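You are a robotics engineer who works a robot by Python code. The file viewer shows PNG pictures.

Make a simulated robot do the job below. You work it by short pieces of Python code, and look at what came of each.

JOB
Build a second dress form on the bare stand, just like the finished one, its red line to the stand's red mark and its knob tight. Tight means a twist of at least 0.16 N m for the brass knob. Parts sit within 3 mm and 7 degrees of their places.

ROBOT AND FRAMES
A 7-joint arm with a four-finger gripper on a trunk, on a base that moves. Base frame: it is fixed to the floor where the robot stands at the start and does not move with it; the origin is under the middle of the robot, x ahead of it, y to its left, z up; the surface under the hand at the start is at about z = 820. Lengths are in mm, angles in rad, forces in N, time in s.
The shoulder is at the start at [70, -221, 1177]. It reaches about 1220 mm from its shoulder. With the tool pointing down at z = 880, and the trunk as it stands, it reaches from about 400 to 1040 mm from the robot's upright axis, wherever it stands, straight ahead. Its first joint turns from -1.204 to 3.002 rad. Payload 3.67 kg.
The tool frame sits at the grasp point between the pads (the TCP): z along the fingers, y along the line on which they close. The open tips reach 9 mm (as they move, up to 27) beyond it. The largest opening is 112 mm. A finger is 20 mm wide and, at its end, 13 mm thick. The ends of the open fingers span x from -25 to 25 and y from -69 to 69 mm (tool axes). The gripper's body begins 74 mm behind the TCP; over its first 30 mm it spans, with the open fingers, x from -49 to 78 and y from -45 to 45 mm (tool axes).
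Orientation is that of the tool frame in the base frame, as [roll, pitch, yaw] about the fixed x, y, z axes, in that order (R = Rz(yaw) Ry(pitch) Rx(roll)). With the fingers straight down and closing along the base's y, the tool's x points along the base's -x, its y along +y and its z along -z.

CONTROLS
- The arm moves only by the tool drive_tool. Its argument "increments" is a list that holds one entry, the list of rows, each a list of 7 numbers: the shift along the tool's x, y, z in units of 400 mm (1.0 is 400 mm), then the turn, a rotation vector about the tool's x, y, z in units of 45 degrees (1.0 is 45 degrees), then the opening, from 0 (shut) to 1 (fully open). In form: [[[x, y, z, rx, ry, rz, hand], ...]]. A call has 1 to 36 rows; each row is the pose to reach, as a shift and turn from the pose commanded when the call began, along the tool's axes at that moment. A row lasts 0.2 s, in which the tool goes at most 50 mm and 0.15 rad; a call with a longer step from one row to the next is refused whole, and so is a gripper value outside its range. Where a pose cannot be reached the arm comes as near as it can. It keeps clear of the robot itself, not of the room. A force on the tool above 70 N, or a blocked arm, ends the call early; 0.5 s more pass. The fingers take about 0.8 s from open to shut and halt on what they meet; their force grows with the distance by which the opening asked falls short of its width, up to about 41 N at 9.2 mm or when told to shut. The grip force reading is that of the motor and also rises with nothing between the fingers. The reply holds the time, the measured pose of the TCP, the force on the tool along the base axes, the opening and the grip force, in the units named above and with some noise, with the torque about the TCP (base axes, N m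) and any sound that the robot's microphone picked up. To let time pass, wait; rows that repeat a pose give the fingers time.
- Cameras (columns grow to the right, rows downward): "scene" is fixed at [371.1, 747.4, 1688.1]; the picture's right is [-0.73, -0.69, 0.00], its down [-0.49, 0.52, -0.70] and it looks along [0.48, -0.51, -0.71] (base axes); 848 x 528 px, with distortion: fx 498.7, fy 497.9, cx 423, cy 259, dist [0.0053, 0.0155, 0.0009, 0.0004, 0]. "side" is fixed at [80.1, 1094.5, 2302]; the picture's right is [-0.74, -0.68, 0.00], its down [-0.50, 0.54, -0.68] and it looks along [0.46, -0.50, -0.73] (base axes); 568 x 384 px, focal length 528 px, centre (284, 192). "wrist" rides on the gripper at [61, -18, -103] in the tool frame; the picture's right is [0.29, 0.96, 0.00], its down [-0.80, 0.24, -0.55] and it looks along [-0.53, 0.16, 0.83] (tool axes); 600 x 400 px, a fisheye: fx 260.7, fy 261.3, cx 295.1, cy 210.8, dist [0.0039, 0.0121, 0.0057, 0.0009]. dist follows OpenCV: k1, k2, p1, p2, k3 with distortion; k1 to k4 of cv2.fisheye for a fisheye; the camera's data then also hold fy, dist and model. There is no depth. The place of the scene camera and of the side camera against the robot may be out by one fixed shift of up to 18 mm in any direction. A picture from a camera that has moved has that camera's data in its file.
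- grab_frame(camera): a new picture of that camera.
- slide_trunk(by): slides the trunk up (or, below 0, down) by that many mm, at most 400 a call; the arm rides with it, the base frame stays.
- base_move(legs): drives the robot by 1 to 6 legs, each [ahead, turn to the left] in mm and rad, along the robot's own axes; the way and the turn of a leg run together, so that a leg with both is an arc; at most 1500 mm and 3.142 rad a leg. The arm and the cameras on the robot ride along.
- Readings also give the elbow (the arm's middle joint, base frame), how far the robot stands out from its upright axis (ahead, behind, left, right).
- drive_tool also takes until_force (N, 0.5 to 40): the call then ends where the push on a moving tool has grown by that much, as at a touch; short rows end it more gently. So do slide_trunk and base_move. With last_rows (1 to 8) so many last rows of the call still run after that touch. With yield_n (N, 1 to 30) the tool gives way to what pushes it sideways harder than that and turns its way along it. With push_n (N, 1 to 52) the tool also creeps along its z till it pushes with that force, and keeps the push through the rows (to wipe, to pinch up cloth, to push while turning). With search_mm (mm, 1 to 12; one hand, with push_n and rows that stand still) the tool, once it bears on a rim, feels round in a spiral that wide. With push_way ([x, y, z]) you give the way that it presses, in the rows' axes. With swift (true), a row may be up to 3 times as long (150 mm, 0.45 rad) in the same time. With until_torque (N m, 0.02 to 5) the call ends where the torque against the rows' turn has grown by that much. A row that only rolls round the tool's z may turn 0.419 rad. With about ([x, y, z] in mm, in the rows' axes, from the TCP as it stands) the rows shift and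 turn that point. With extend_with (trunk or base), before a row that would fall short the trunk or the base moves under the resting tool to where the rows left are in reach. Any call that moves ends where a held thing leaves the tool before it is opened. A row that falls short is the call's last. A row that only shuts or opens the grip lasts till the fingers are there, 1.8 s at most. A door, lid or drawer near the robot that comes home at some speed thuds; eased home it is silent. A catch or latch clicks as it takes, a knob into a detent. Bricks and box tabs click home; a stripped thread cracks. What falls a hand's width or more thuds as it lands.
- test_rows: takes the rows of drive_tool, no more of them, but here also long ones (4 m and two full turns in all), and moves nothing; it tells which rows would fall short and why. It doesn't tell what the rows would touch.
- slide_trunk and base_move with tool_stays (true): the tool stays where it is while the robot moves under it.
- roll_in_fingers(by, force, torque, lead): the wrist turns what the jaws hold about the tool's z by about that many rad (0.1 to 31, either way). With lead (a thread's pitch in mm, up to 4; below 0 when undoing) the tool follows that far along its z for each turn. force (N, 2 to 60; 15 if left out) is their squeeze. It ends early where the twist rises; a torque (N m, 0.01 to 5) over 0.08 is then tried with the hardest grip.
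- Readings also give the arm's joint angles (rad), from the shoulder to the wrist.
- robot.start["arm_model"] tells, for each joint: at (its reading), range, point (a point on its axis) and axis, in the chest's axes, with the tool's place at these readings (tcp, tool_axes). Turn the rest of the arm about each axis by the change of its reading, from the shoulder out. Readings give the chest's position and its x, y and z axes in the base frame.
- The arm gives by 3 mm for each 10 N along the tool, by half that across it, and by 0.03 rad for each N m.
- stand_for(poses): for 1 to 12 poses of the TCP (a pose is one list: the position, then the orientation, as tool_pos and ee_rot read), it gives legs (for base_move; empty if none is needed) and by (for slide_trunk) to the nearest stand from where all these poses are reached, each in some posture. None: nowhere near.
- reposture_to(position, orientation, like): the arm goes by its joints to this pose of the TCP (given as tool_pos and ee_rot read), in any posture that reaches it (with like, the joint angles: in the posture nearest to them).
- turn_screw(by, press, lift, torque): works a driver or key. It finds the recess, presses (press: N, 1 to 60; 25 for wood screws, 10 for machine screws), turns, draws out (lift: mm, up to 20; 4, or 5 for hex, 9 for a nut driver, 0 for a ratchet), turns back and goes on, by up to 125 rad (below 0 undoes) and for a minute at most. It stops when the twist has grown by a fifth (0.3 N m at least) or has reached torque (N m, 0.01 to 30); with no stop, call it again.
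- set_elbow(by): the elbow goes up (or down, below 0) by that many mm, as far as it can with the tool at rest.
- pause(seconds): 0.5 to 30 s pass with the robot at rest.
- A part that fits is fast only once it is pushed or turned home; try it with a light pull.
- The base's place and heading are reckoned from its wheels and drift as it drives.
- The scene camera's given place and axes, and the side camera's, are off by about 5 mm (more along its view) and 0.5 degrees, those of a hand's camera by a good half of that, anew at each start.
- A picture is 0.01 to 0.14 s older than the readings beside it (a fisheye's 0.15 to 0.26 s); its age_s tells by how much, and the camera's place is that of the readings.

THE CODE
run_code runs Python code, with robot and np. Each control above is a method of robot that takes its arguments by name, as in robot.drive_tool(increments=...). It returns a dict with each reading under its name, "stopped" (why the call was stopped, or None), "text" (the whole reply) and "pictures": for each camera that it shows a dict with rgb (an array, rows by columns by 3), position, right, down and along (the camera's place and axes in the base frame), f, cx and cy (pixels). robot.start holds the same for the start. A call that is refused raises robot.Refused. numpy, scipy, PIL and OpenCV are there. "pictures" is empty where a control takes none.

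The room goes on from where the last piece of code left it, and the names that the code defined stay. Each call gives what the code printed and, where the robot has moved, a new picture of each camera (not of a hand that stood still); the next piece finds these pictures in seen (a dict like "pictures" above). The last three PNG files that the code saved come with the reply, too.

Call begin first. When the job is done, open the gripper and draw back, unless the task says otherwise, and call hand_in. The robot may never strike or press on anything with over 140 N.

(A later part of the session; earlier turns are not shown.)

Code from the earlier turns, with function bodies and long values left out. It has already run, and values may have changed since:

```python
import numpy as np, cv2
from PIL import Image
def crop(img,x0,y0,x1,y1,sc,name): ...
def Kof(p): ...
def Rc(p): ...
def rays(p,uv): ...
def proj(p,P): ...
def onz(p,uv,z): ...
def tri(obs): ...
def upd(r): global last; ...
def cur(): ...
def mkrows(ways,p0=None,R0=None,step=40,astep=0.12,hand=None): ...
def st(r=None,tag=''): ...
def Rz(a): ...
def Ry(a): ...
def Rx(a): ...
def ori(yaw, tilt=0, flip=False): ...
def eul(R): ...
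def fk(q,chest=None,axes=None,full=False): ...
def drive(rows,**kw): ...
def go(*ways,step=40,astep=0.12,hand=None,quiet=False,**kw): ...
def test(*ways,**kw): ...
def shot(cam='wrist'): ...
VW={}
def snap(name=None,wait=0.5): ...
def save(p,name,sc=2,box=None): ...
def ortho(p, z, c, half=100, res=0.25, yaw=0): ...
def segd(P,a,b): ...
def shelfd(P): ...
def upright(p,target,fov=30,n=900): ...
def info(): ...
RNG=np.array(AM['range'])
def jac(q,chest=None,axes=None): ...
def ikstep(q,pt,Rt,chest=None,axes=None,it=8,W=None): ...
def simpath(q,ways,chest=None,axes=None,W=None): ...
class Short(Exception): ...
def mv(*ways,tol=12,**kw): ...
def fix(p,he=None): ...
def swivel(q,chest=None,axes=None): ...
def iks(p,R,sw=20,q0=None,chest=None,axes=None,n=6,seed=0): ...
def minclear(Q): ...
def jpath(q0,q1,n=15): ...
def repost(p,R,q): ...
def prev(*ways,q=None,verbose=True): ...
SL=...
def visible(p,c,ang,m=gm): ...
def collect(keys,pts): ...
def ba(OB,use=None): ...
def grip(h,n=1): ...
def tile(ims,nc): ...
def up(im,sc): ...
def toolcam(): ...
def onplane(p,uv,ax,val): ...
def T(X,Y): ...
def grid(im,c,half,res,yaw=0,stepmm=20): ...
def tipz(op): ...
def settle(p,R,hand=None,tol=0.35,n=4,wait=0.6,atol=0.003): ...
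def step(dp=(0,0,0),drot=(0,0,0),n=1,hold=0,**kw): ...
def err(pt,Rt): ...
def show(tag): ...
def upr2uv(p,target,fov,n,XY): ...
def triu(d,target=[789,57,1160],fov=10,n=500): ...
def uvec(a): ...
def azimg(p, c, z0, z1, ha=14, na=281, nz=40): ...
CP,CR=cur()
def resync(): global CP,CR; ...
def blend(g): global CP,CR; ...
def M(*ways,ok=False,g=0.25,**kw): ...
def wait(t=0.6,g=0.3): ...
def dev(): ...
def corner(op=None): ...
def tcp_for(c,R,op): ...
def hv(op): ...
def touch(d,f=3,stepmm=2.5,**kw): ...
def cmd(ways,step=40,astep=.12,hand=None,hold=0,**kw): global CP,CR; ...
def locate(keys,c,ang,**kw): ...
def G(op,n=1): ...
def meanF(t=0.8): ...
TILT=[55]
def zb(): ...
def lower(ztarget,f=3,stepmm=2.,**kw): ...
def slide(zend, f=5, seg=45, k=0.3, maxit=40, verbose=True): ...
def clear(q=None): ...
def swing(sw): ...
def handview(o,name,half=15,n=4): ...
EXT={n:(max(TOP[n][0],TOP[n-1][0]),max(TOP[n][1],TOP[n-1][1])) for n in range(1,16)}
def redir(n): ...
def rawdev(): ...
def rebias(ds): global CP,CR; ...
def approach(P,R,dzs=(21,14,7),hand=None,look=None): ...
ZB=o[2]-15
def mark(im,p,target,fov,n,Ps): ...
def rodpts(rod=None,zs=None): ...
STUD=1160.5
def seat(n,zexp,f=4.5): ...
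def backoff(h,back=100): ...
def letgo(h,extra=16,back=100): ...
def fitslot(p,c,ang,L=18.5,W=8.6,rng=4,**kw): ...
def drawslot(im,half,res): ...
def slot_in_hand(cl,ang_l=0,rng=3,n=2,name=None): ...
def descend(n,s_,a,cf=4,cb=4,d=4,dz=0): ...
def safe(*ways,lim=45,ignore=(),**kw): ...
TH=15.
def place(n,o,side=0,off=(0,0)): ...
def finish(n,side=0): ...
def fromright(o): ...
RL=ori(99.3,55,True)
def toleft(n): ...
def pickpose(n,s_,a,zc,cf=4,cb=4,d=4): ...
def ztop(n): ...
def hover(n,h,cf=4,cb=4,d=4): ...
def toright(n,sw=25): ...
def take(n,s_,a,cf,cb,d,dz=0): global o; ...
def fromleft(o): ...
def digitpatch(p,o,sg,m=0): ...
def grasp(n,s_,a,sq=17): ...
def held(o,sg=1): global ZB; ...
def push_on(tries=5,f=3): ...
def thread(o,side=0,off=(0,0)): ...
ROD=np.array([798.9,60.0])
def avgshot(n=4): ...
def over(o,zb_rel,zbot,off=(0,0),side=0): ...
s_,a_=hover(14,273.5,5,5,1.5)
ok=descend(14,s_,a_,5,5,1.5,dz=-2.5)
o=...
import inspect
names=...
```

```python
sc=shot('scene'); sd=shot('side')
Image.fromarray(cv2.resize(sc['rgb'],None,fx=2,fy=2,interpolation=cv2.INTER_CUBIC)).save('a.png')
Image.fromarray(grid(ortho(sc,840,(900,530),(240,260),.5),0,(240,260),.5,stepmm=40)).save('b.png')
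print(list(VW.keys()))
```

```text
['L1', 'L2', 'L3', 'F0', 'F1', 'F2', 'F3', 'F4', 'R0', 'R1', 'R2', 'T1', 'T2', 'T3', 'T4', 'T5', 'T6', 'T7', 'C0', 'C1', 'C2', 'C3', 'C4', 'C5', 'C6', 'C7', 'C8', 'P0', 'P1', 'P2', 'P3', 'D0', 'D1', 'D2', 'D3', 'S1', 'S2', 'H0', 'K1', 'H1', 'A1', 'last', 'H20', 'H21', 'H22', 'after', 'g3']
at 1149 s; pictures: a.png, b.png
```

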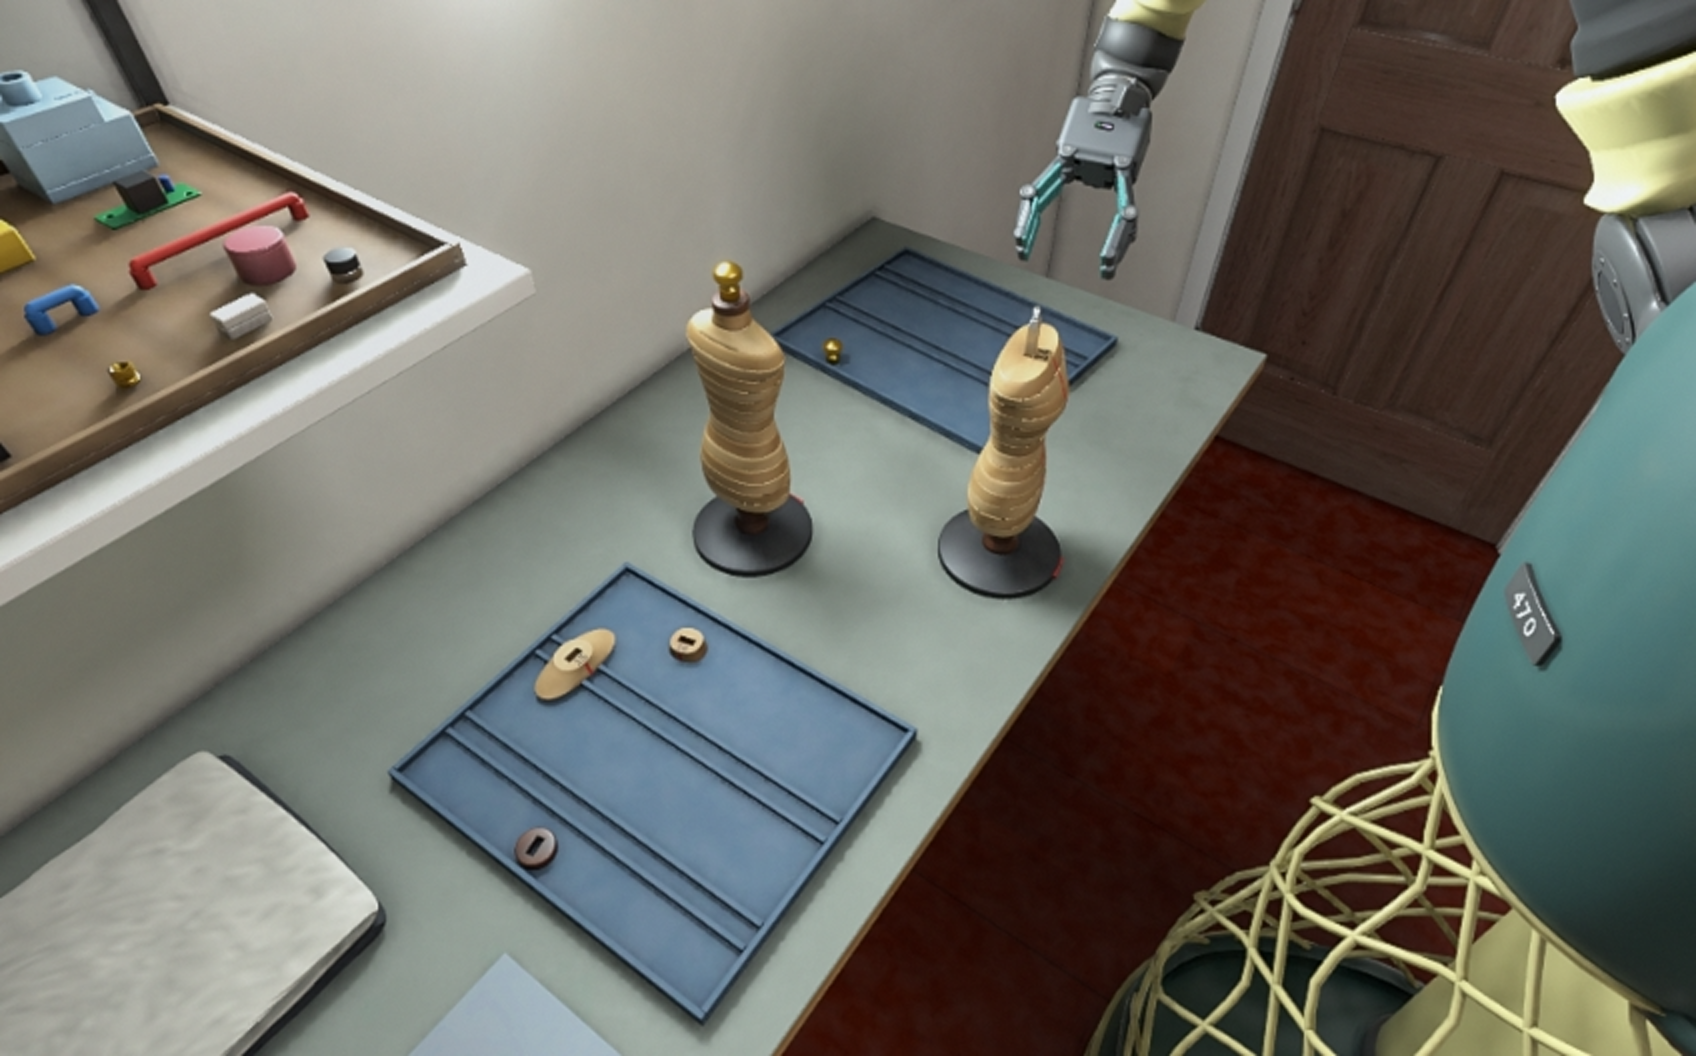

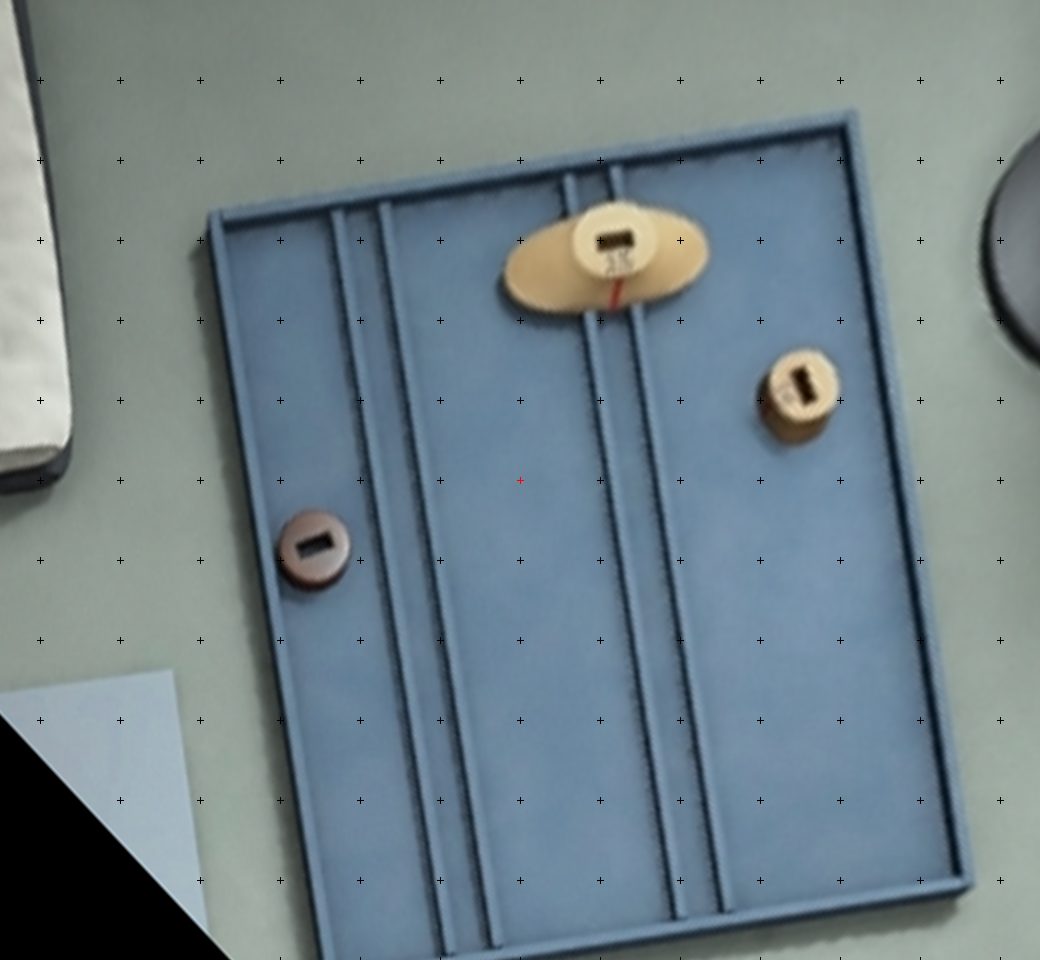

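```python
R25=ori(99.3,25,True)
ways=[([CP[0],CP[1],1228],CR),([785,200,1228],RL),([790,380,1180],RL),([800,500,1010],RL),([860,500,980],R25),([1000,510,960],R25),([1012,525,860],R25)]
for k in range(4,len(ways)+1): Q=prev(*ways[:k])
for tl in (30,35):
    Rt=ori(99.3,tl,True); print(tl); prev(*(ways[:4]+[([860,500,980],Rt),([1000,510,960],Rt),([1012,520,850],Rt)]))
print(RNG)
for h in (110,200,290,20):
    for z in (1140,1200):
        for sw in (-20,0,20):
            qs=iks([*ROD,z],ori(h,0,True),sw)
            print(h,z,sw,[ (q.round(2).tolist(),clear(q)['fin']) for q in qs[:2]])
```

```text
prev: end [ 2.158 -0.132 -0.014  1.919  1.94  -0.932  0.307] sw -5 margin [0.28 0.27 1.71 0.18 0.92 0.61 2.55] min|q6| 0.93 {'rod': 64, 'fin': 106, 'shelf': 125, 'table': 216}
 prev: end [ 2.151 -0.371 -0.181  1.714  1.452 -0.685  0.975] sw -20 margin [0.28 0.03 1.71 0.18 0.92 0.61 2.03] min|q6| 0.69 {'rod': 64, 'fin': 104, 'shelf': 67, 'table': 200}
 prev: end [ 1.955 -0.276 -0.344  1.347  1.265 -0.82   1.176] sw -24 margin [0.28 0.03 1.71 0.18 0.92 0.61 1.83] min|q6| 0.69 {'rod': 64, 'fin': 70, 'shelf': 30, 'table': 184}
 prev: end [ 1.773 -0.246 -0.348  1.179  1.274 -0.77   1.187] sw -23 margin [0.28 0.03 1.71 0.18 0.92 0.61 1.81] min|q6| 0.69 {'rod': 64, 'fin': 65, 'shelf': 30, 'table': 104}
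30
 prev: end [ 1.765 -0.195 -0.3    1.193  1.357 -0.769  1.062] sw -20 margin [0.28 0.09 1.71 0.18 0.92 0.61 1.93] min|q6| 0.7 {'rod': 64, 'fin': 43, 'shelf': 46, 'table': 70}
35
 prev: end [ 1.763 -0.153 -0.26   1.205  1.431 -0.789  0.959] sw -17 margin [0.28 0.14 1.71 0.18 0.92 0.61 2.02] min|q6| 0.72 {'rod': 64, 'fin': 26, 'shelf': 63, 'table': 87}
[[-1.152  2.967]
 [-0.401  2.566]
 [-2.566  2.566]
 [ 0.035  2.513]
 [-2.862  2.862]
 [-2.007  2.007]
 [-3.002  3.002]]
110 1140 -20 [([2.62, -0.15, -0.48, 2.35, 0.79, -0.5, 0.74], 158), ([2.77, 0.24, -0.27, 2.35, 2.81, 0.39, -1.35], 158)]
110 1140 0 [([2.74, 0.14, -0.32, 2.35, 0.0, -0.37, 1.48], 158), ([2.77, 0.24, -0.27, 2.35, 2.81, 0.39, -1.35], 158)]
110 1140 20 [([2.82, 0.44, -0.18, 2.35, -0.79, -0.5, 2.22], 158), ([2.82, 0.44, -0.18, 2.35, 2.35, 0.5, -0.92], 158)]
110 1200 -20 [([2.73, -0.18, -0.5, 2.33, 0.63, -0.61, 0.88], 173), ([2.73, -0.18, -0.5, 2.33, -2.52, 0.61, -2.26], 173)]
110 1200 0 [([2.86, 0.1, -0.33, 2.33, 0.0, -0.51, 1.48], 173), ([2.8, -0.04, -0.41, 2.33, -2.81, 0.53, -1.98], 173)]
110 1200 20 [([2.92, 0.31, -0.23, 2.33, -0.47, -0.56, 1.93], 173), ([2.92, 1.11, 0.22, 2.33, 1.89, 1.25, -0.51], 172)]
200 1140 -20 [([2.62, -0.15, -0.48, 2.35, 0.79, -0.5, -0.83], 187), ([2.77, 0.24, -0.27, 2.35, 2.81, 0.39, -2.92], 187)]
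200 1140 0 [([2.74, 0.14, -0.32, 2.35, 0.0, -0.37, -0.09], 187), ([2.77, 0.24, -0.27, 2.35, 2.81, 0.39, -2.92], 187)]
200 1140 20 [([2.82, 0.44, -0.18, 2.35, -0.79, -0.5, 0.65], 187), ([2.82, 0.44, -0.18, 2.35, 2.35, 0.5, -2.49], 187)]
200 1200 -20 [([2.73, -0.18, -0.5, 2.33, 0.63, -0.61, -0.69], 200), ([2.9, 0.24, -0.26, 2.33, 2.81, 0.53, -2.92], 200)]
200 1200 0 [([2.86, 0.1, -0.33, 2.33, 0.0, -0.51, -0.09], 200), ([2.9, 0.24, -0.26, 2.33, 2.81, 0.53, -2.92], 200)]
200 1200 20 [([2.92, 0.31, -0.23, 2.33, -0.47, -0.56, 0.36], 200), ([2.92, 1.11, 0.22, 2.33, -1.25, -1.25, 1.06], 200)]
290 1140 -20 [([2.62, -0.15, -0.48, 2.35, 0.79, -0.5, -2.41], 158), ([2.77, 0.24, -0.27, 2.35, 2.81, 0.39, 1.79], 158)]
290 1140 0 [([2.74, 0.14, -0.32, 2.35, 0.0, -0.37, -1.66], 158), ([2.77, 0.24, -0.27, 2.35, 2.81, 0.39, 1.79], 158)]
290 1140 20 [([2.82, 0.44, -0.18, 2.35, -0.79, -0.5, -0.92], 158), ([2.82, 0.44, -0.18, 2.35, 2.35, 0.5, 2.22], 158)]
290 1200 -20 [([2.73, -0.18, -0.5, 2.33, 0.63, -0.61, -2.26], 173), ([2.9, 0.24, -0.26, 2.33, 2.81, 0.53, 1.79], 173)]
290 1200 0 [([2.86, 0.1, -0.33, 2.33, 0.0, -0.51, -1.66], 173), ([2.9, 0.24, -0.26, 2.33, 2.81, 0.53, 1.79], 173)]
290 1200 20 [([2.92, 1.11, 0.22, 2.33, -1.25, -1.25, -0.51], 172), ([2.92, 0.31, -0.23, 2.33, -0.47, -0.56, -1.21], 173)]
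20 1140 -20 [([2.77, 0.23, -0.27, 2.35, -0.3, -0.38, -2.95], 187), ([2.62, -0.15, -0.48, 2.35, 0.79, -0.5, 2.31], 187)]
20 1140 0 [([2.77, 0.23, -0.27, 2.35, -0.3, -0.38, -2.95], 187), ([2.73, 0.11, -0.33, 2.35, 0.1, -0.37, 2.95], 187)]
20 1140 20 [([2.82, 0.44, -0.18, 2.35, -0.79, -0.5, -2.49], 187), ([2.73, 0.11, -0.33, 2.35, 0.1, -0.37, 2.95], 187)]
20 1200 -20 [([2.73, -0.18, -0.5, 2.33, 0.63, -0.61, 2.45], 200), ([2.73, -0.18, -0.5, 2.33, -2.52, 0.61, -0.69], 200)]
20 1200 0 [([2.84, 0.06, -0.35, 2.33, 0.1, -0.51, 2.95], 200), ([2.8, -0.04, -0.41, 2.33, -2.81, 0.53, -0.41], 200)]
20 1200 20 [([2.92, 1.11, 0.22, 2.33, -1.25, -1.25, -2.08], 200), ([2.84, 0.06, -0.35, 2.33, 0.1, -0.51, 2.95], 200)]
at 1149 s; pictures: none, as the robot has not moved
```

```python
Q=prev(*ways[:4])
for sw in (0,10,20):
    q=iks([800,500,1010],RL,sw,q0=Q[-1])[0]
    for tl in (22,25,28):
        Rt=ori(99.3,tl,True); print(sw,tl); prev(([860,505,970],Rt),([990,515,930],Rt),([1012,524,845],Rt),q=q)
```

```text
prev: end [ 2.158 -0.132 -0.014  1.919  1.94  -0.932  0.307] sw -5 margin [0.28 0.27 1.71 0.18 0.92 0.61 2.55] min|q6| 0.93 {'rod': 64, 'fin': 106, 'shelf': 125, 'table': 216}
0 22
 prev: end [ 1.752 -0.247 -0.342  1.148  1.189 -0.743  1.261] sw -23 margin [0.79 0.03 2.22 0.62 0.99 1.2  1.74] min|q6| 0.62 {'rod': 157, 'fin': 75, 'shelf': 31, 'table': 93}
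0 25
 prev: end [ 1.757 -0.218 -0.309  1.161  1.234 -0.738  1.193] sw -20 margin [0.8  0.08 2.26 0.62 0.99 1.2  1.81] min|q6| 0.62 {'rod': 157, 'fin': 63, 'shelf': 38, 'table': 69}
0 28
 prev: end [ 1.76  -0.19  -0.277  1.172  1.278 -0.737  1.125] sw -18 margin [0.8  0.12 2.29 0.62 0.99 1.21 1.88] min|q6| 0.63 {'rod': 158, 'fin': 53, 'shelf': 48, 'table': 88}
10 22
 prev: end [ 1.764 -0.211 -0.278  1.148  1.111 -0.706  1.286] sw -18 margin [0.8  0.1  2.29 0.62 1.04 1.29 1.72] min|q6| 0.51 {'rod': 152, 'fin': 73, 'shelf': 32, 'table': 93}
10 25
 prev: end [ 1.769 -0.178 -0.239  1.161  1.15  -0.696  1.218] sw -16 margin [0.8  0.15 2.33 0.62 1.04 1.3  1.78] min|q6| 0.51 {'rod': 153, 'fin': 60, 'shelf': 41, 'table': 69}
10 28
 prev: end [ 1.771 -0.145 -0.202  1.172  1.188 -0.69   1.15 ] sw -13 margin [0.81 0.2  2.36 0.62 1.04 1.31 1.85] min|q6| 0.52 {'rod': 153, 'fin': 51, 'shelf': 51, 'table': 88}
20 22
 prev: end [ 1.771 -0.184 -0.231  1.148  1.049 -0.679  1.309] sw -15 margin [0.8  0.15 2.32 0.62 1.08 1.32 1.69] min|q6| 0.39 {'rod': 144, 'fin': 72, 'shelf': 33, 'table': 93}
20 25
 prev: end [ 1.775 -0.147 -0.188  1.161  1.082 -0.666  1.242] sw -12 margin [0.81 0.21 2.32 0.62 1.09 1.34 1.76] min|q6| 0.39 {'rod': 145, 'fin': 58, 'shelf': 44, 'table': 69}
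20 28
 prev: end [ 1.777 -0.11  -0.145  1.172  1.114 -0.656  1.175] sw -10 margin [0.82 0.27 2.32 0.62 1.09 1.35 1.83] min|q6| 0.4 {'rod': 145, 'fin': 49, 'shelf': 54, 'table': 88}
at 1149 s; pictures: none, as the robot has not moved
```

```python
safe(*ways[:4],lim=40)
swing(15)
R28=ori(99.3,28,True)
safe(([830,490,930],R28),([900,470,905],R28),lim=40,hand=hv(60))
p=fix(snap('N1',.7))
Image.fromarray(cv2.resize(p['rgb'],None,fx=2,fy=2,interpolation=cv2.INTER_CUBIC)).save('a.png')
prev(([1012,520,895],R28))
```

```text
prev: end [ 2.158 -0.132 -0.014  1.919  1.94  -0.932  0.307] sw -5 margin [0.28 0.27 1.71 0.18 0.92 0.61 2.55] min|q6| 0.93 {'rod': 64, 'fin': 106, 'shelf': 125, 'table': 216}
   {'rod': 147, 'fin': 103, 'shelf': 152, 'table': 200} elbow [686.7, 255.7, 1595.1] q [2.161, -0.133, -0.017, 1.915, 1.939, -0.929, 0.316] chest [176.6, 88.7, 1338.5]
 swing -5 -> 15 tool strays 5.0 low 1006.0 {'rod': 137, 'fin': 103, 'shelf': 152, 'table': 194}
  now sw 17 (array([-0.1, -0.5, -0.6]), array([-2., -5., -5.]))
 prev: end [ 2.016 -0.071 -0.009  1.629  1.31  -0.48   0.855] sw -2 margin [0.84 0.32 2.35 0.61 1.04 1.45 2.15] min|q6| 0.37 {'rod': 145, 'fin': 68, 'shelf': 105, 'table': 133}
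   {'rod': 186, 'fin': 48, 'shelf': 105, 'table': 127} elbow [736.2, 248.2, 1530.9] q [2.021, -0.073, -0.017, 1.628, 1.304, -0.49, 0.866] chest [176.3, 88.5, 1337.1]
 prev: end [ 1.862 -0.135 -0.176  1.242  1.14  -0.694  1.174] sw -12 margin [0.97 0.27 2.39 0.95 1.6  1.31 1.83] min|q6| 0.53 {'rod': 195, 'fin': 42, 'shelf': 64, 'table': 117}
at 1158 s; pictures: scene, wrist, side, a.png
```

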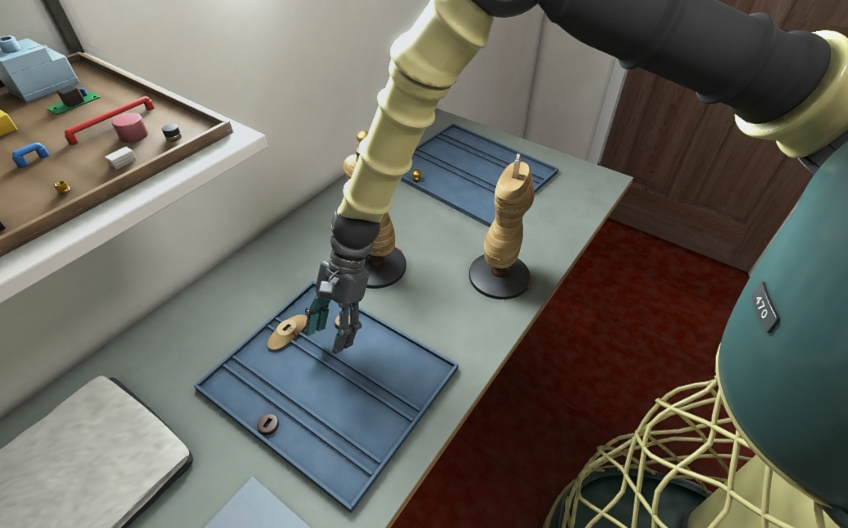

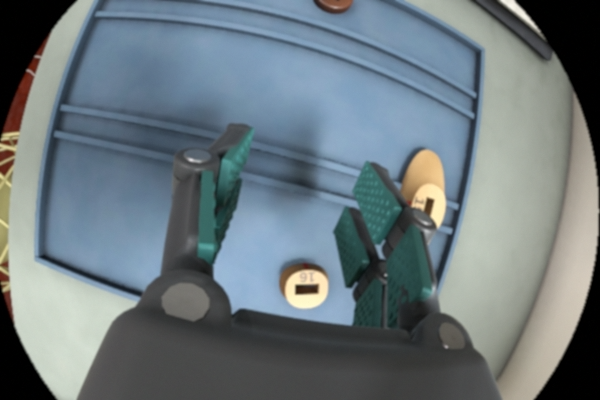

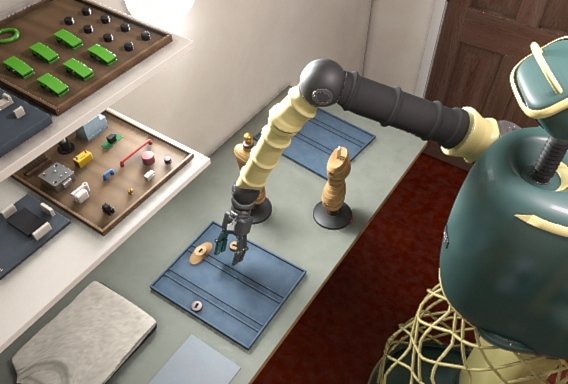

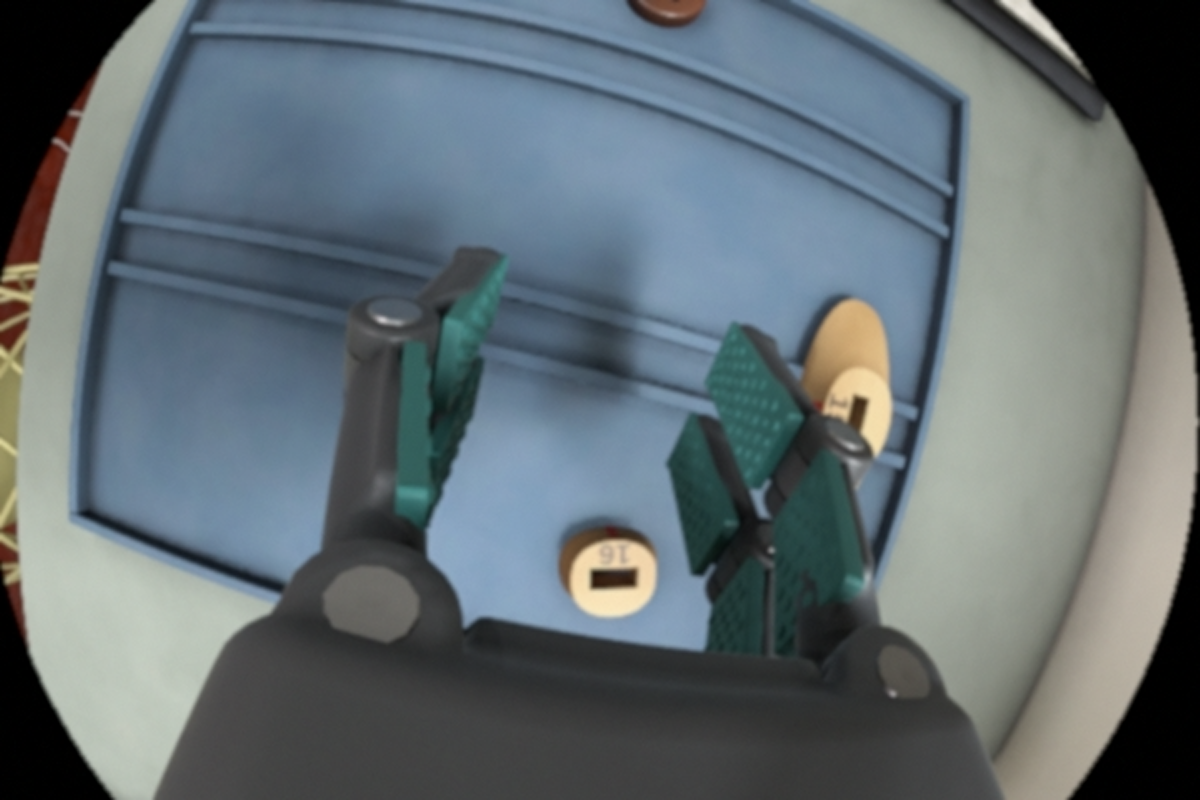

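```python
safe(([930,495,898],R28),lim=40); snap('N2',.7)
safe(([975,515,895],R28),lim=40); snap('N3',.7)
safe(([1008,524,890],R28),lim=40); p=fix(snap('N4',.7))
X,e,fs=locate(['N3','N4'],[1012,504,848.8],99.3); print(X,e,fs)
f=fitslot(p,[1012,504,848.8],99.3,rng=5); print(f)
ims=[grid(ortho(p,z,f['c'],(70,60),.15,99.3),0,(70,60),.15,stepmm=10) for z in (848.8,835)]
Image.fromarray(np.hstack(ims)).save('a.png')
ims=[]
for k in ('N1','N2'):
    ims.append(grid(ortho(fix(VW[k]),841.5,(945,409),40,.12,99.3),0,40,.12,stepmm=10))
Image.fromarray(np.hstack(ims)).save('b.png')
```

```text
prev: end [ 1.972 -0.115 -0.058  1.513  1.253 -0.544  0.972] sw -5 margin [0.97 0.29 2.51 0.94 1.58 1.46 2.03] min|q6| 0.52 {'rod': 196, 'fin': 50, 'shelf': 95, 'table': 123}
   {'rod': 205, 'fin': 51, 'shelf': 86, 'table': 120} elbow [732.9, 268.2, 1507.4] q [1.972, -0.106, -0.054, 1.511, 1.244, -0.543, 0.976] chest [176.3, 87.7, 1337.7]
 prev: end [ 1.909 -0.134 -0.121  1.357  1.177 -0.626  1.102] sw -9 margin [1.02 0.27 2.44 1.08 1.65 1.38 1.9 ] min|q6| 0.58 {'rod': 215, 'fin': 52, 'shelf': 75, 'table': 119}
   {'rod': 221, 'fin': 55, 'shelf': 68, 'table': 115} elbow [732.5, 280.1, 1475.7] q [1.906, -0.138, -0.127, 1.358, 1.187, -0.632, 1.094] chest [176.6, 88.1, 1338.7]
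 prev: end [ 1.854 -0.139 -0.173  1.24   1.147 -0.687  1.171] sw -12 margin [1.09 0.26 2.39 1.21 1.69 1.32 1.83] min|q6| 0.66 {'rod': 224, 'fin': 55, 'shelf': 65, 'table': 114}
   {'rod': 224, 'fin': 55, 'shelf': 64, 'table': 111} elbow [739.4, 284.9, 1446.7] q [1.852, -0.134, -0.168, 1.236, 1.138, -0.684, 1.176] chest [176.2, 88.4, 1338.7]
[1016.196  506.621  839.509] [0.245105832456486, 0.2615851962780928] [{'c': array([1015.873,  506.534,  840.609]), 'ang': np.float64(101.32636968045075), 'rms': np.float64(0.044044370400560195), 'con': np.float64(111.39908342626632)}, {'c': array([1015.98 ,  506.941,  840.609]), 'ang': np.float64(99.29925532430231), 'rms': np.float64(2.8294278580348253), 'con': np.float64(179.76610292634268)}]
{'c': array([1014.817,  508.071,  848.8  ]), 'ang': np.float64(99.29392131676391), 'rms': np.float64(2.6746951221007023), 'con': np.float64(175.82158009725893)}
at 1163 s; pictures: scene, wrist, side, a.png, b.png
```

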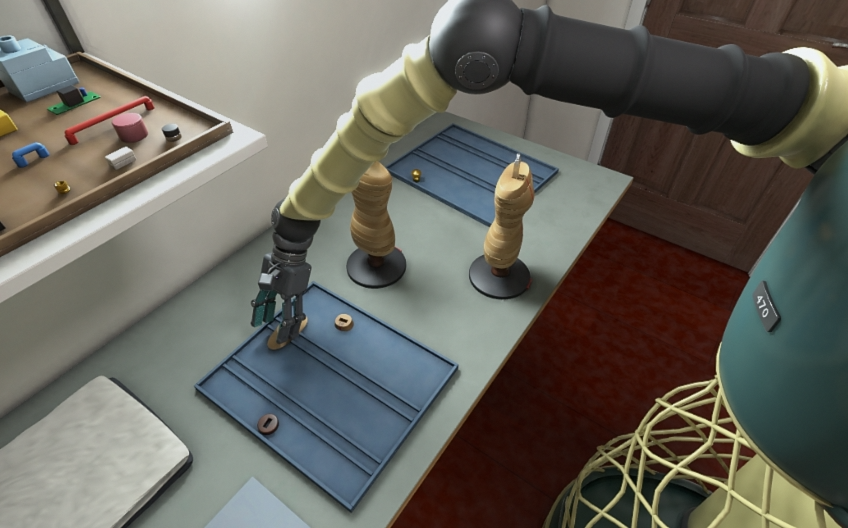

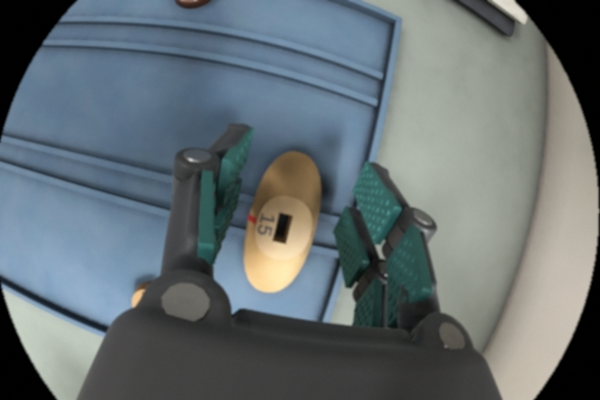

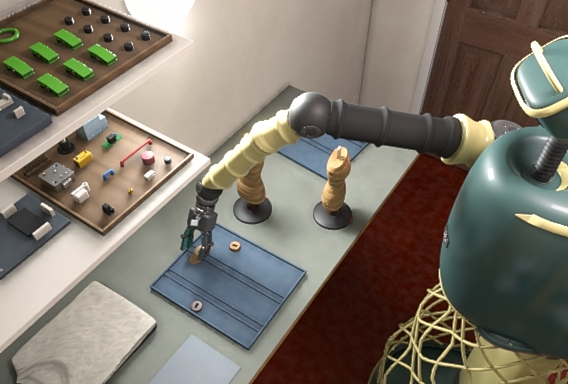

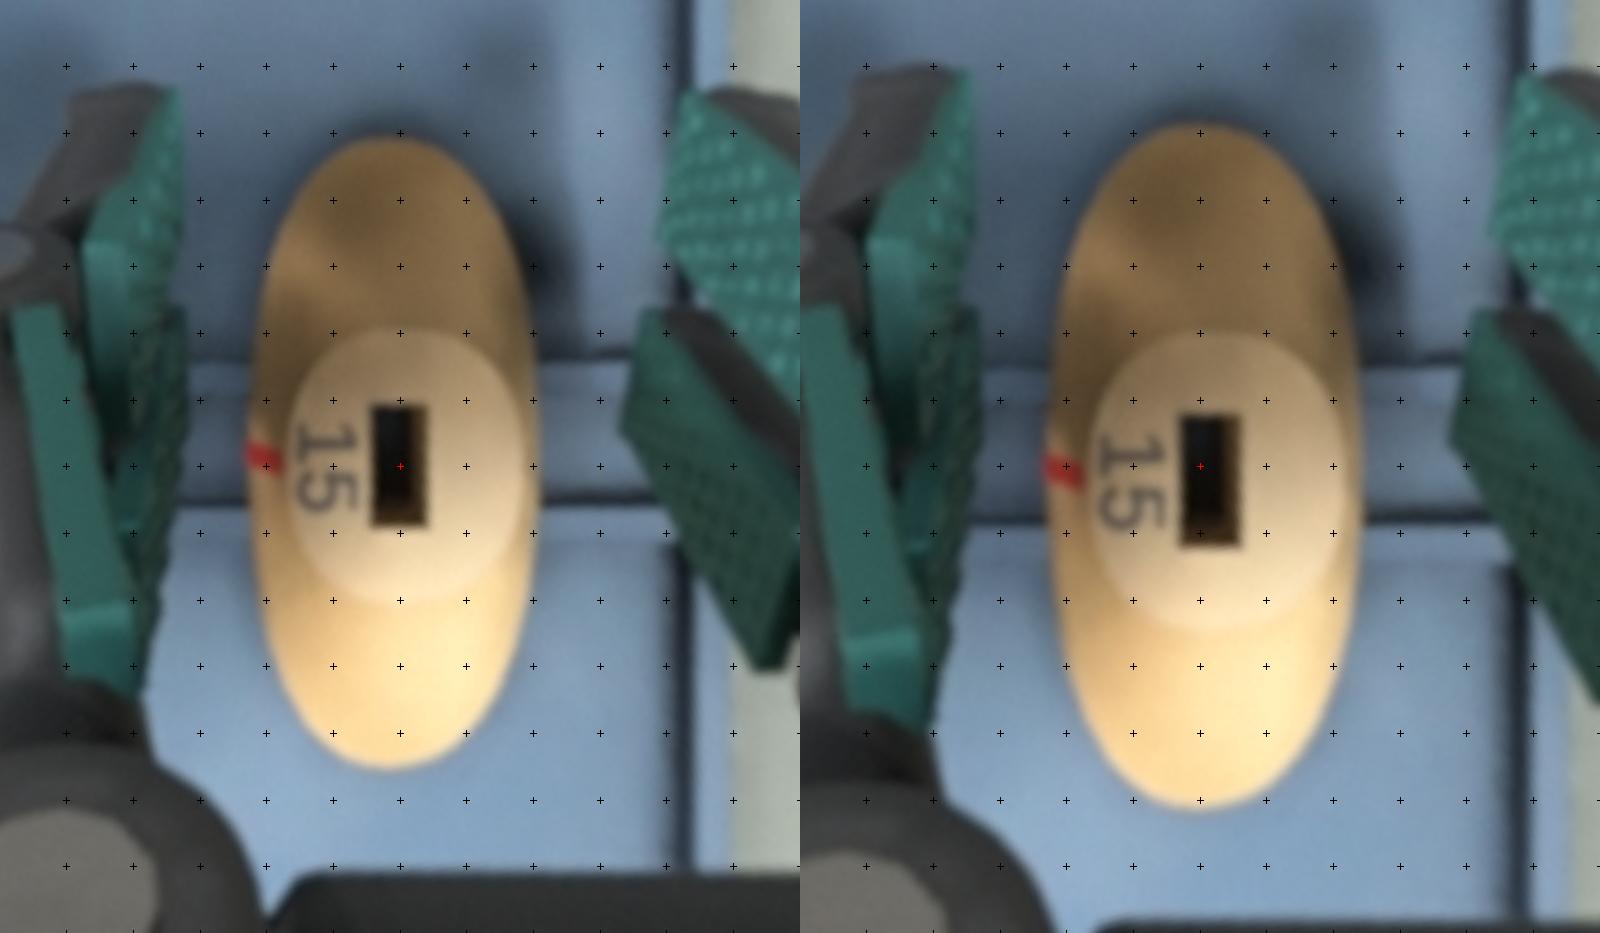

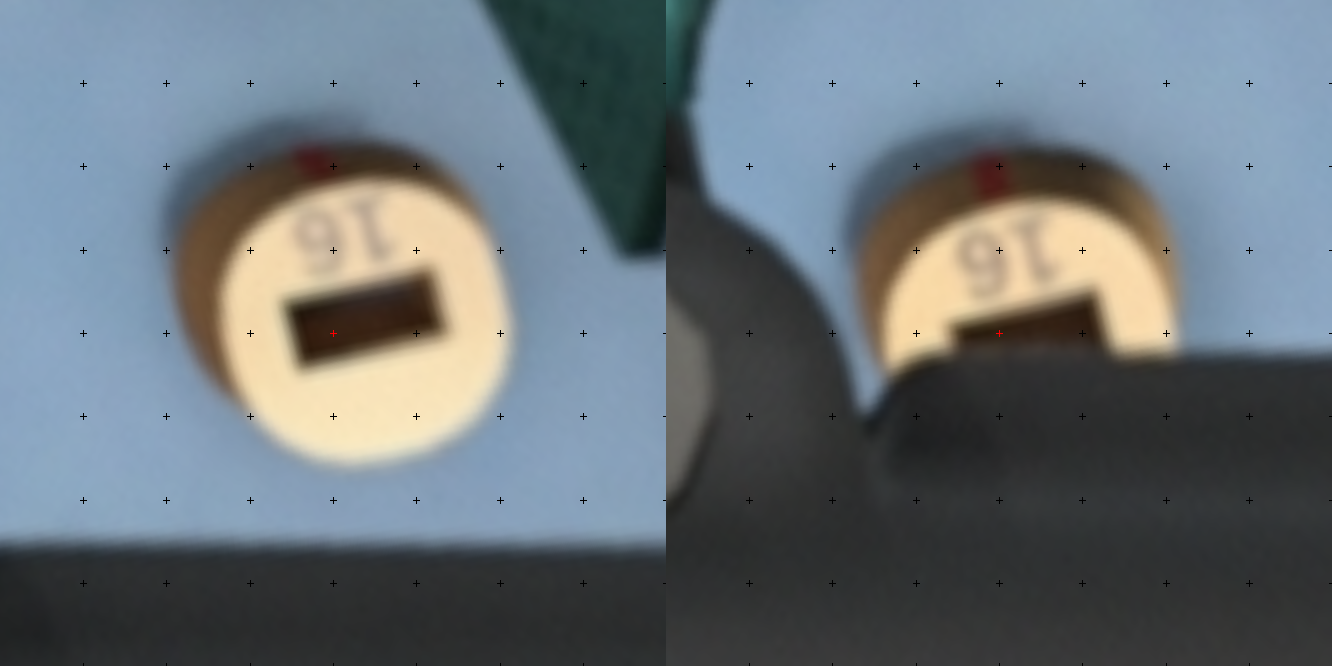

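```python
TILT[0]=28
def pickpose(n,s_,a,zc,cf=4,cb=4,d=4):
    f,b=EXT[n]; R=ori(a,TILT[0],True)
    rd=a+90 if np.cos(np.radians(redir(n)-(a+90)))>0 else a-90
    c=np.array(s_)+uvec(rd)*((f+cf)-(b+cb))/2-d*uvec(a)+.6*uvec(a+90); c[2]=zc
    return tcp_for(c,R,f+b-2),R
EXT[15]=(23,24.5); SL['15']=np.array([1014.8,508.1])
P,R=pickpose(15,np.r_[SL['15'],848.8],99.3,831,4,4,3); print(P); prev((P,R))
s_,a=hover(15,99.3,4,4,3); print(s_,a,corner()); info()
```

```text
[1013.822  514.999  865.508]
 prev: end [ 1.815 -0.117 -0.166  1.213  1.141 -0.675  1.154] sw -11 margin [1.13 0.28 2.4  1.18 1.72 1.33 1.84] min|q6| 0.68 {'rod': 217, 'fin': 48, 'shelf': 71, 'table': 99}
  bias [-1.3  2.5  0.4] spread [0.7 0.3 0.3]
   slot [1013.8  507.6  848.8] ang 99.3 minside 2.6 score 171
   slot [1013.9  507.   848.8] ang 99.3 minside 2.5 score 172
   slot [1013.3  507.7  848.8] ang 99.4 minside 2.3 score 167
   opening 56.2 asked 55.5
[1013.666  507.428  848.8  ] 99.3 [1013.462  507.023  857.282]
   {'rod': 221, 'fin': 48, 'shelf': 67, 'table': 112} elbow [738.0, 281.0, 1449.7] q [1.859, -0.129, -0.175, 1.248, 1.147, -0.691, 1.161] chest [176.6, 89.2, 1336.8]
at 1167 s; pictures: scene, wrist, side, a.png
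```

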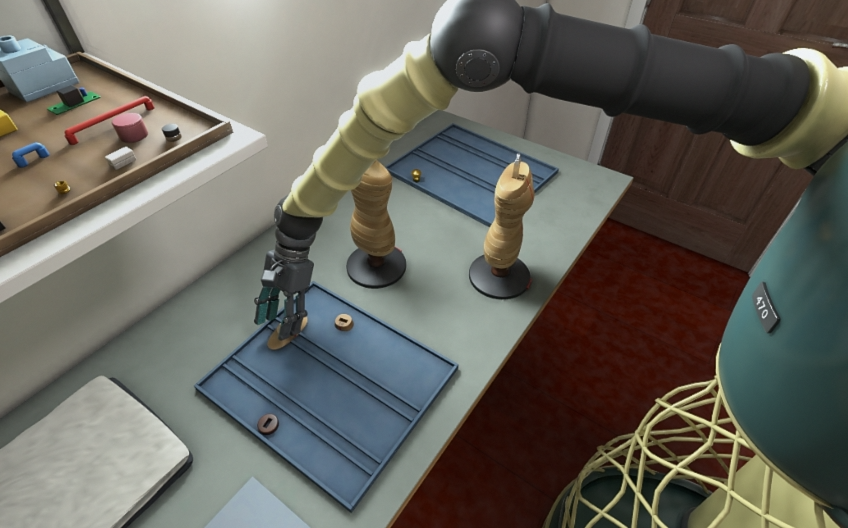

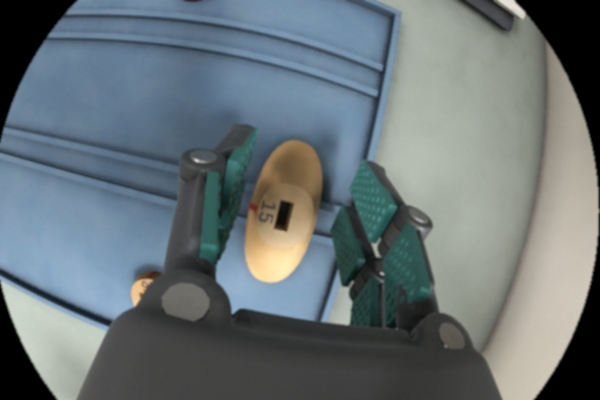

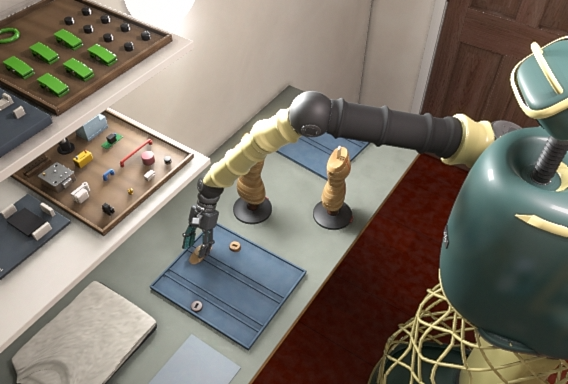

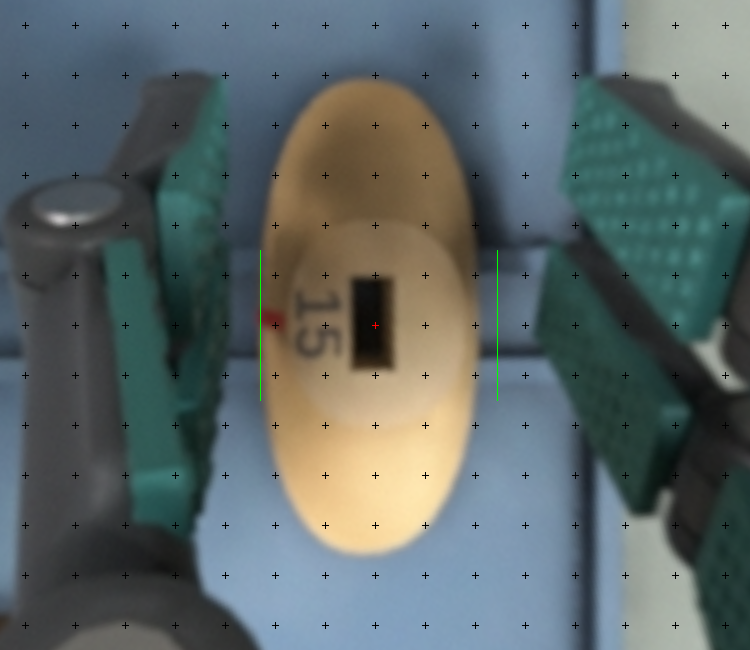

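```python
o=take(15,s_,a,4,4,3,dz=-3); print(o); info()
```

```text
down: corner [1014.2  503.   831.7] free [-0.2, 0.1, 0.0] (array([-0.1, -0.9, -0.7]), array([ 1.,  2., -1.]))
  before [ -6.153   0.314 -17.008  -0.009   1.057 140.992]
  gripped [ -5.966   0.251 -17.008  -0.009   1.09  135.834] op 47.5 ff 41.0 F [-0.22 -0.01  0.4 ]
  lifted [ -5.903   0.298 -17.008   0.102   1.18  133.223] op 47.5 ff 40.7 F [ 0.28  0.19 -0.02]
[ -5.903   0.298 -17.008   0.102   1.18  133.223]
   {'rod': 221, 'fin': 45, 'shelf': 69, 'table': 117} elbow [743.6, 277.1, 1458.2] q [1.873, -0.12, -0.164, 1.265, 1.136, -0.684, 1.157] chest [176.8, 89.2, 1336.8]
at 1175 s; pictures: scene, wrist, side, b.png
```

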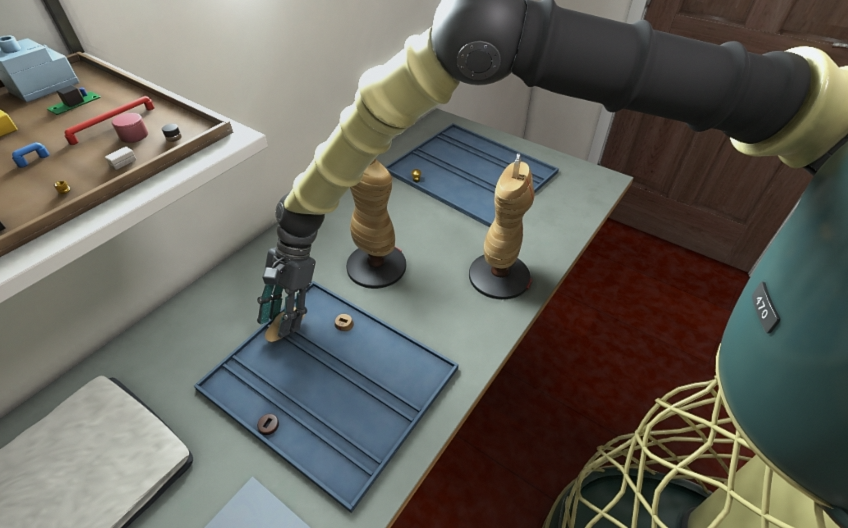

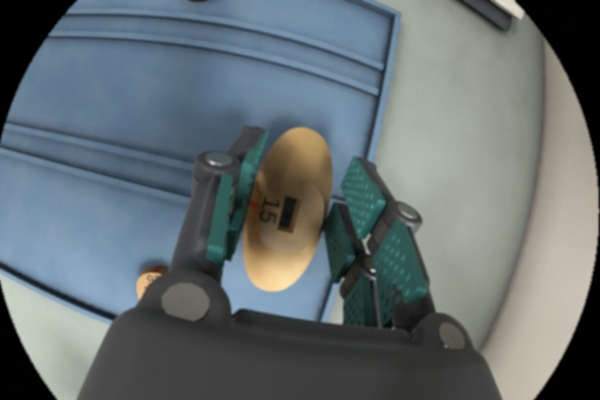

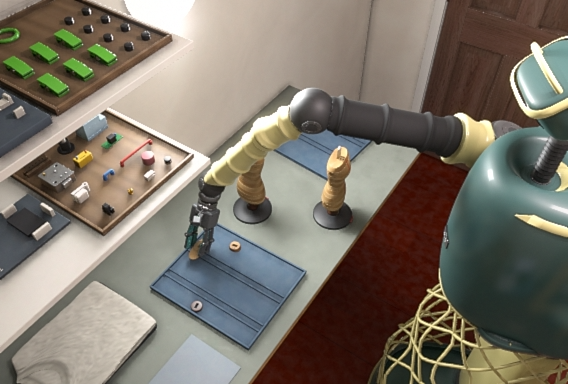

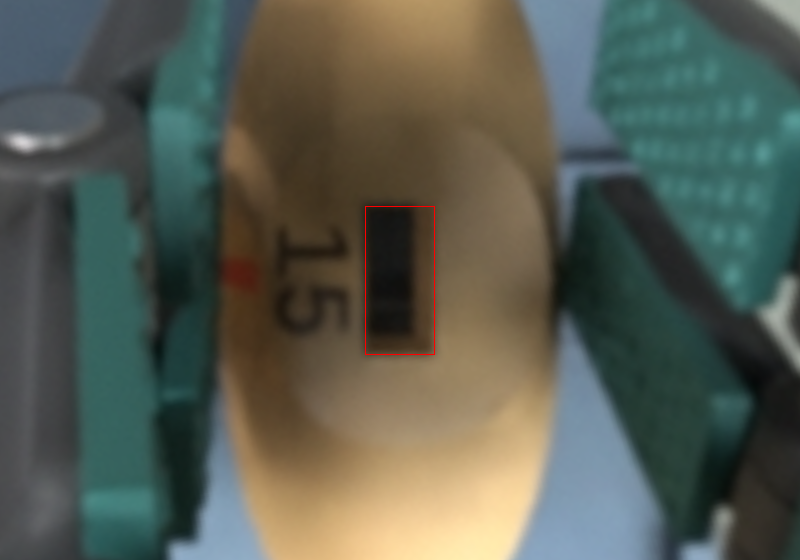

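```python
safe((CP+[-10,3,10],CR),([900,505,905],R28),([810,490,950],R28),lim=40)
P,R=over(o,o[2]-TH,STUD+25); print(P)
R40=ori(100,40,True)
w=[([790,470,1010],R40),([785,385,1150],R40),([785,250,1215],R40),(P,R)]
for k in range(1,5): prev(*w[:k])
w2=[([790,470,1010],R28),([785,385,1150],R28),([785,250,1215],R28),(P,R)]
for k in range(1,5): prev(*w2[:k])
```

```text
prev: end [ 2.146 -0.078  0.131  1.824  1.437 -0.343  0.755] sw 4 margin [0.82 0.27 2.41 0.69 1.43 1.33 1.84] min|q6| 0.34 {'rod': 205, 'fin': 53, 'shelf': 62, 'table': 127}
   {'rod': 207, 'fin': 142, 'shelf': 116, 'table': 172} elbow [703.0, 242.8, 1591.3] q [2.147, -0.091, 0.124, 1.826, 1.445, -0.354, 0.75] chest [176.9, 90.6, 1338.2]
[ 797.172   65.652 1217.508]
 prev: end [ 2.213  0.138  0.225  1.969  1.684 -0.371  0.349] sw 15 margin [0.75 0.4  2.34 0.54 1.18 1.64 2.4 ] min|q6| 0.34 {'rod': 158, 'fin': 132, 'shelf': 126, 'table': 188}
 prev: end [ 2.543  0.165  0.084  2.153  1.353 -0.469  0.688] sw 10 margin [0.42 0.4  2.34 0.36 1.18 1.54 2.31] min|q6| 0.34 {'rod': 147, 'fin': 132, 'shelf': 126, 'table': 188}
 prev: end [ 2.772  0.206 -0.178  2.29   1.122 -0.632  0.754] sw 7 margin [0.2  0.4  2.34 0.22 1.18 1.37 2.25] min|q6| 0.34 {'rod': 113, 'fin': 132, 'shelf': 126, 'table': 188}
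 prev: end [ 2.833  0.155 -0.543  2.294  0.717 -0.808  0.676] sw -1 margin [0.13 0.4  2.02 0.21 1.18 1.2  2.25] min|q6| 0.34 {'rod': 83, 'fin': 132, 'shelf': 126, 'table': 188}
 prev: end [ 2.277 -0.088  0.122  1.937  1.427 -0.372  0.785] sw 2 margin [0.69 0.31 2.44 0.58 1.42 1.64 2.22] min|q6| 0.36 {'rod': 203, 'fin': 148, 'shelf': 117, 'table': 192}
 prev: end [ 2.582 -0.104 -0.01   2.117  1.224 -0.555  0.966] sw -5 margin [0.38 0.3  2.44 0.4  1.42 1.45 2.04] min|q6| 0.36 {'rod': 191, 'fin': 148, 'shelf': 117, 'table': 192}
 prev: end [ 2.767 -0.027 -0.215  2.268  1.057 -0.674  0.92 ] sw -5 margin [0.2  0.3  2.35 0.25 1.42 1.33 2.04] min|q6| 0.36 {'rod': 135, 'fin': 132, 'shelf': 117, 'table': 192}
 prev: end [ 2.827  0.145 -0.549  2.294  0.731 -0.816  0.663] sw -2 margin [0.14 0.3  2.02 0.21 1.42 1.19 2.04] min|q6| 0.36 {'rod': 88, 'fin': 132, 'shelf': 117, 'table': 192}
at 1177 s; pictures: scene, wrist, side
```

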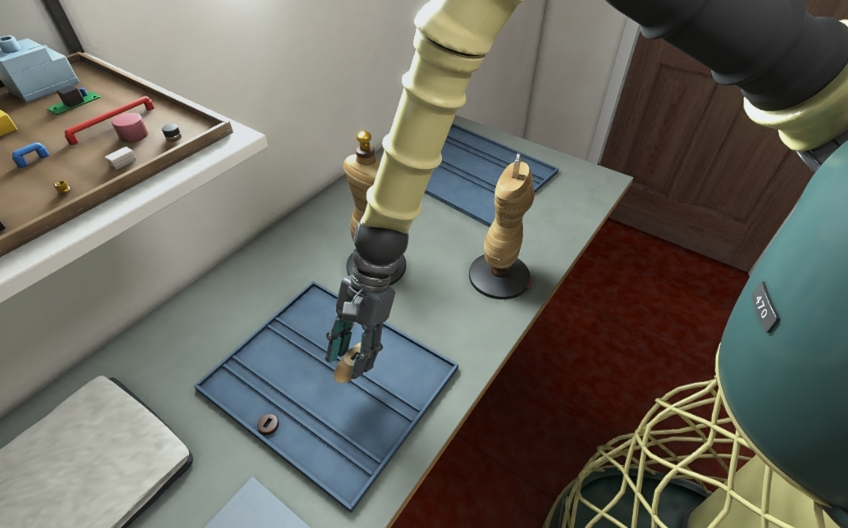

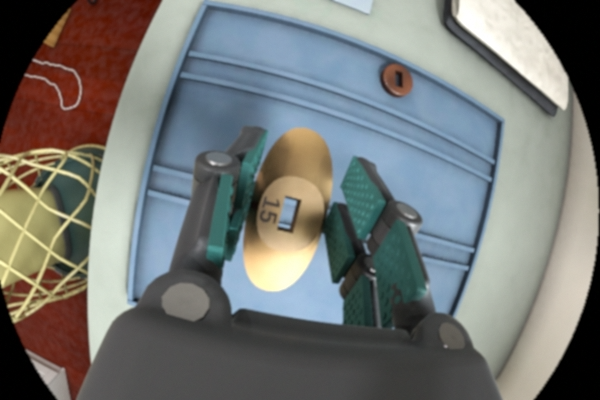

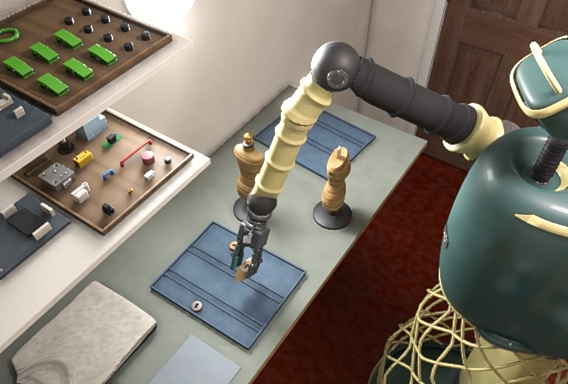

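```python
safe(*w2,lim=40)
o=held(o)
P,R=over(o,ZB,STUD+4)
approach(P,R,(14,9,4,0)); M((P,R),g=0); wait(.5,0)
handview(o,'a.png'); print(zb(),dev())
p=fix(snap('over15',0)); 
Image.fromarray(upright(p,[*ROD,STUD],16,700)).save('c.png')
```

```text
prev: end [ 2.827  0.145 -0.549  2.294  0.731 -0.816  0.663] sw -2 margin [0.14 0.3  2.02 0.21 1.42 1.19 2.04] min|q6| 0.36 {'rod': 88, 'fin': 132, 'shelf': 117, 'table': 192}
   {'rod': 90, 'fin': 185, 'shelf': 363, 'table': 435} elbow [569.6, -19.8, 1813.6] q [2.82, 0.141, -0.552, 2.3, 0.74, -0.81, 0.651] chest [176.5, 87.6, 1337.3]
  at rod: digit shift [ 0.    -0.375] match 0.42 op 47.5 ff 40.7
Traceback (most recent call last):
  File "code106", line 2, in <module>
    o=held(o)
  File "code78", line 17, in held
    if np.abs(sh).max()>.8 or sc<.6 or last['finger_force']<20: raise Short('slipped?')
                                                                ^^^^^^^^^^^^^^^^^^^^^^^
Short: slipped?
at 1181 s; pictures: scene, wrist, side, b.png
```

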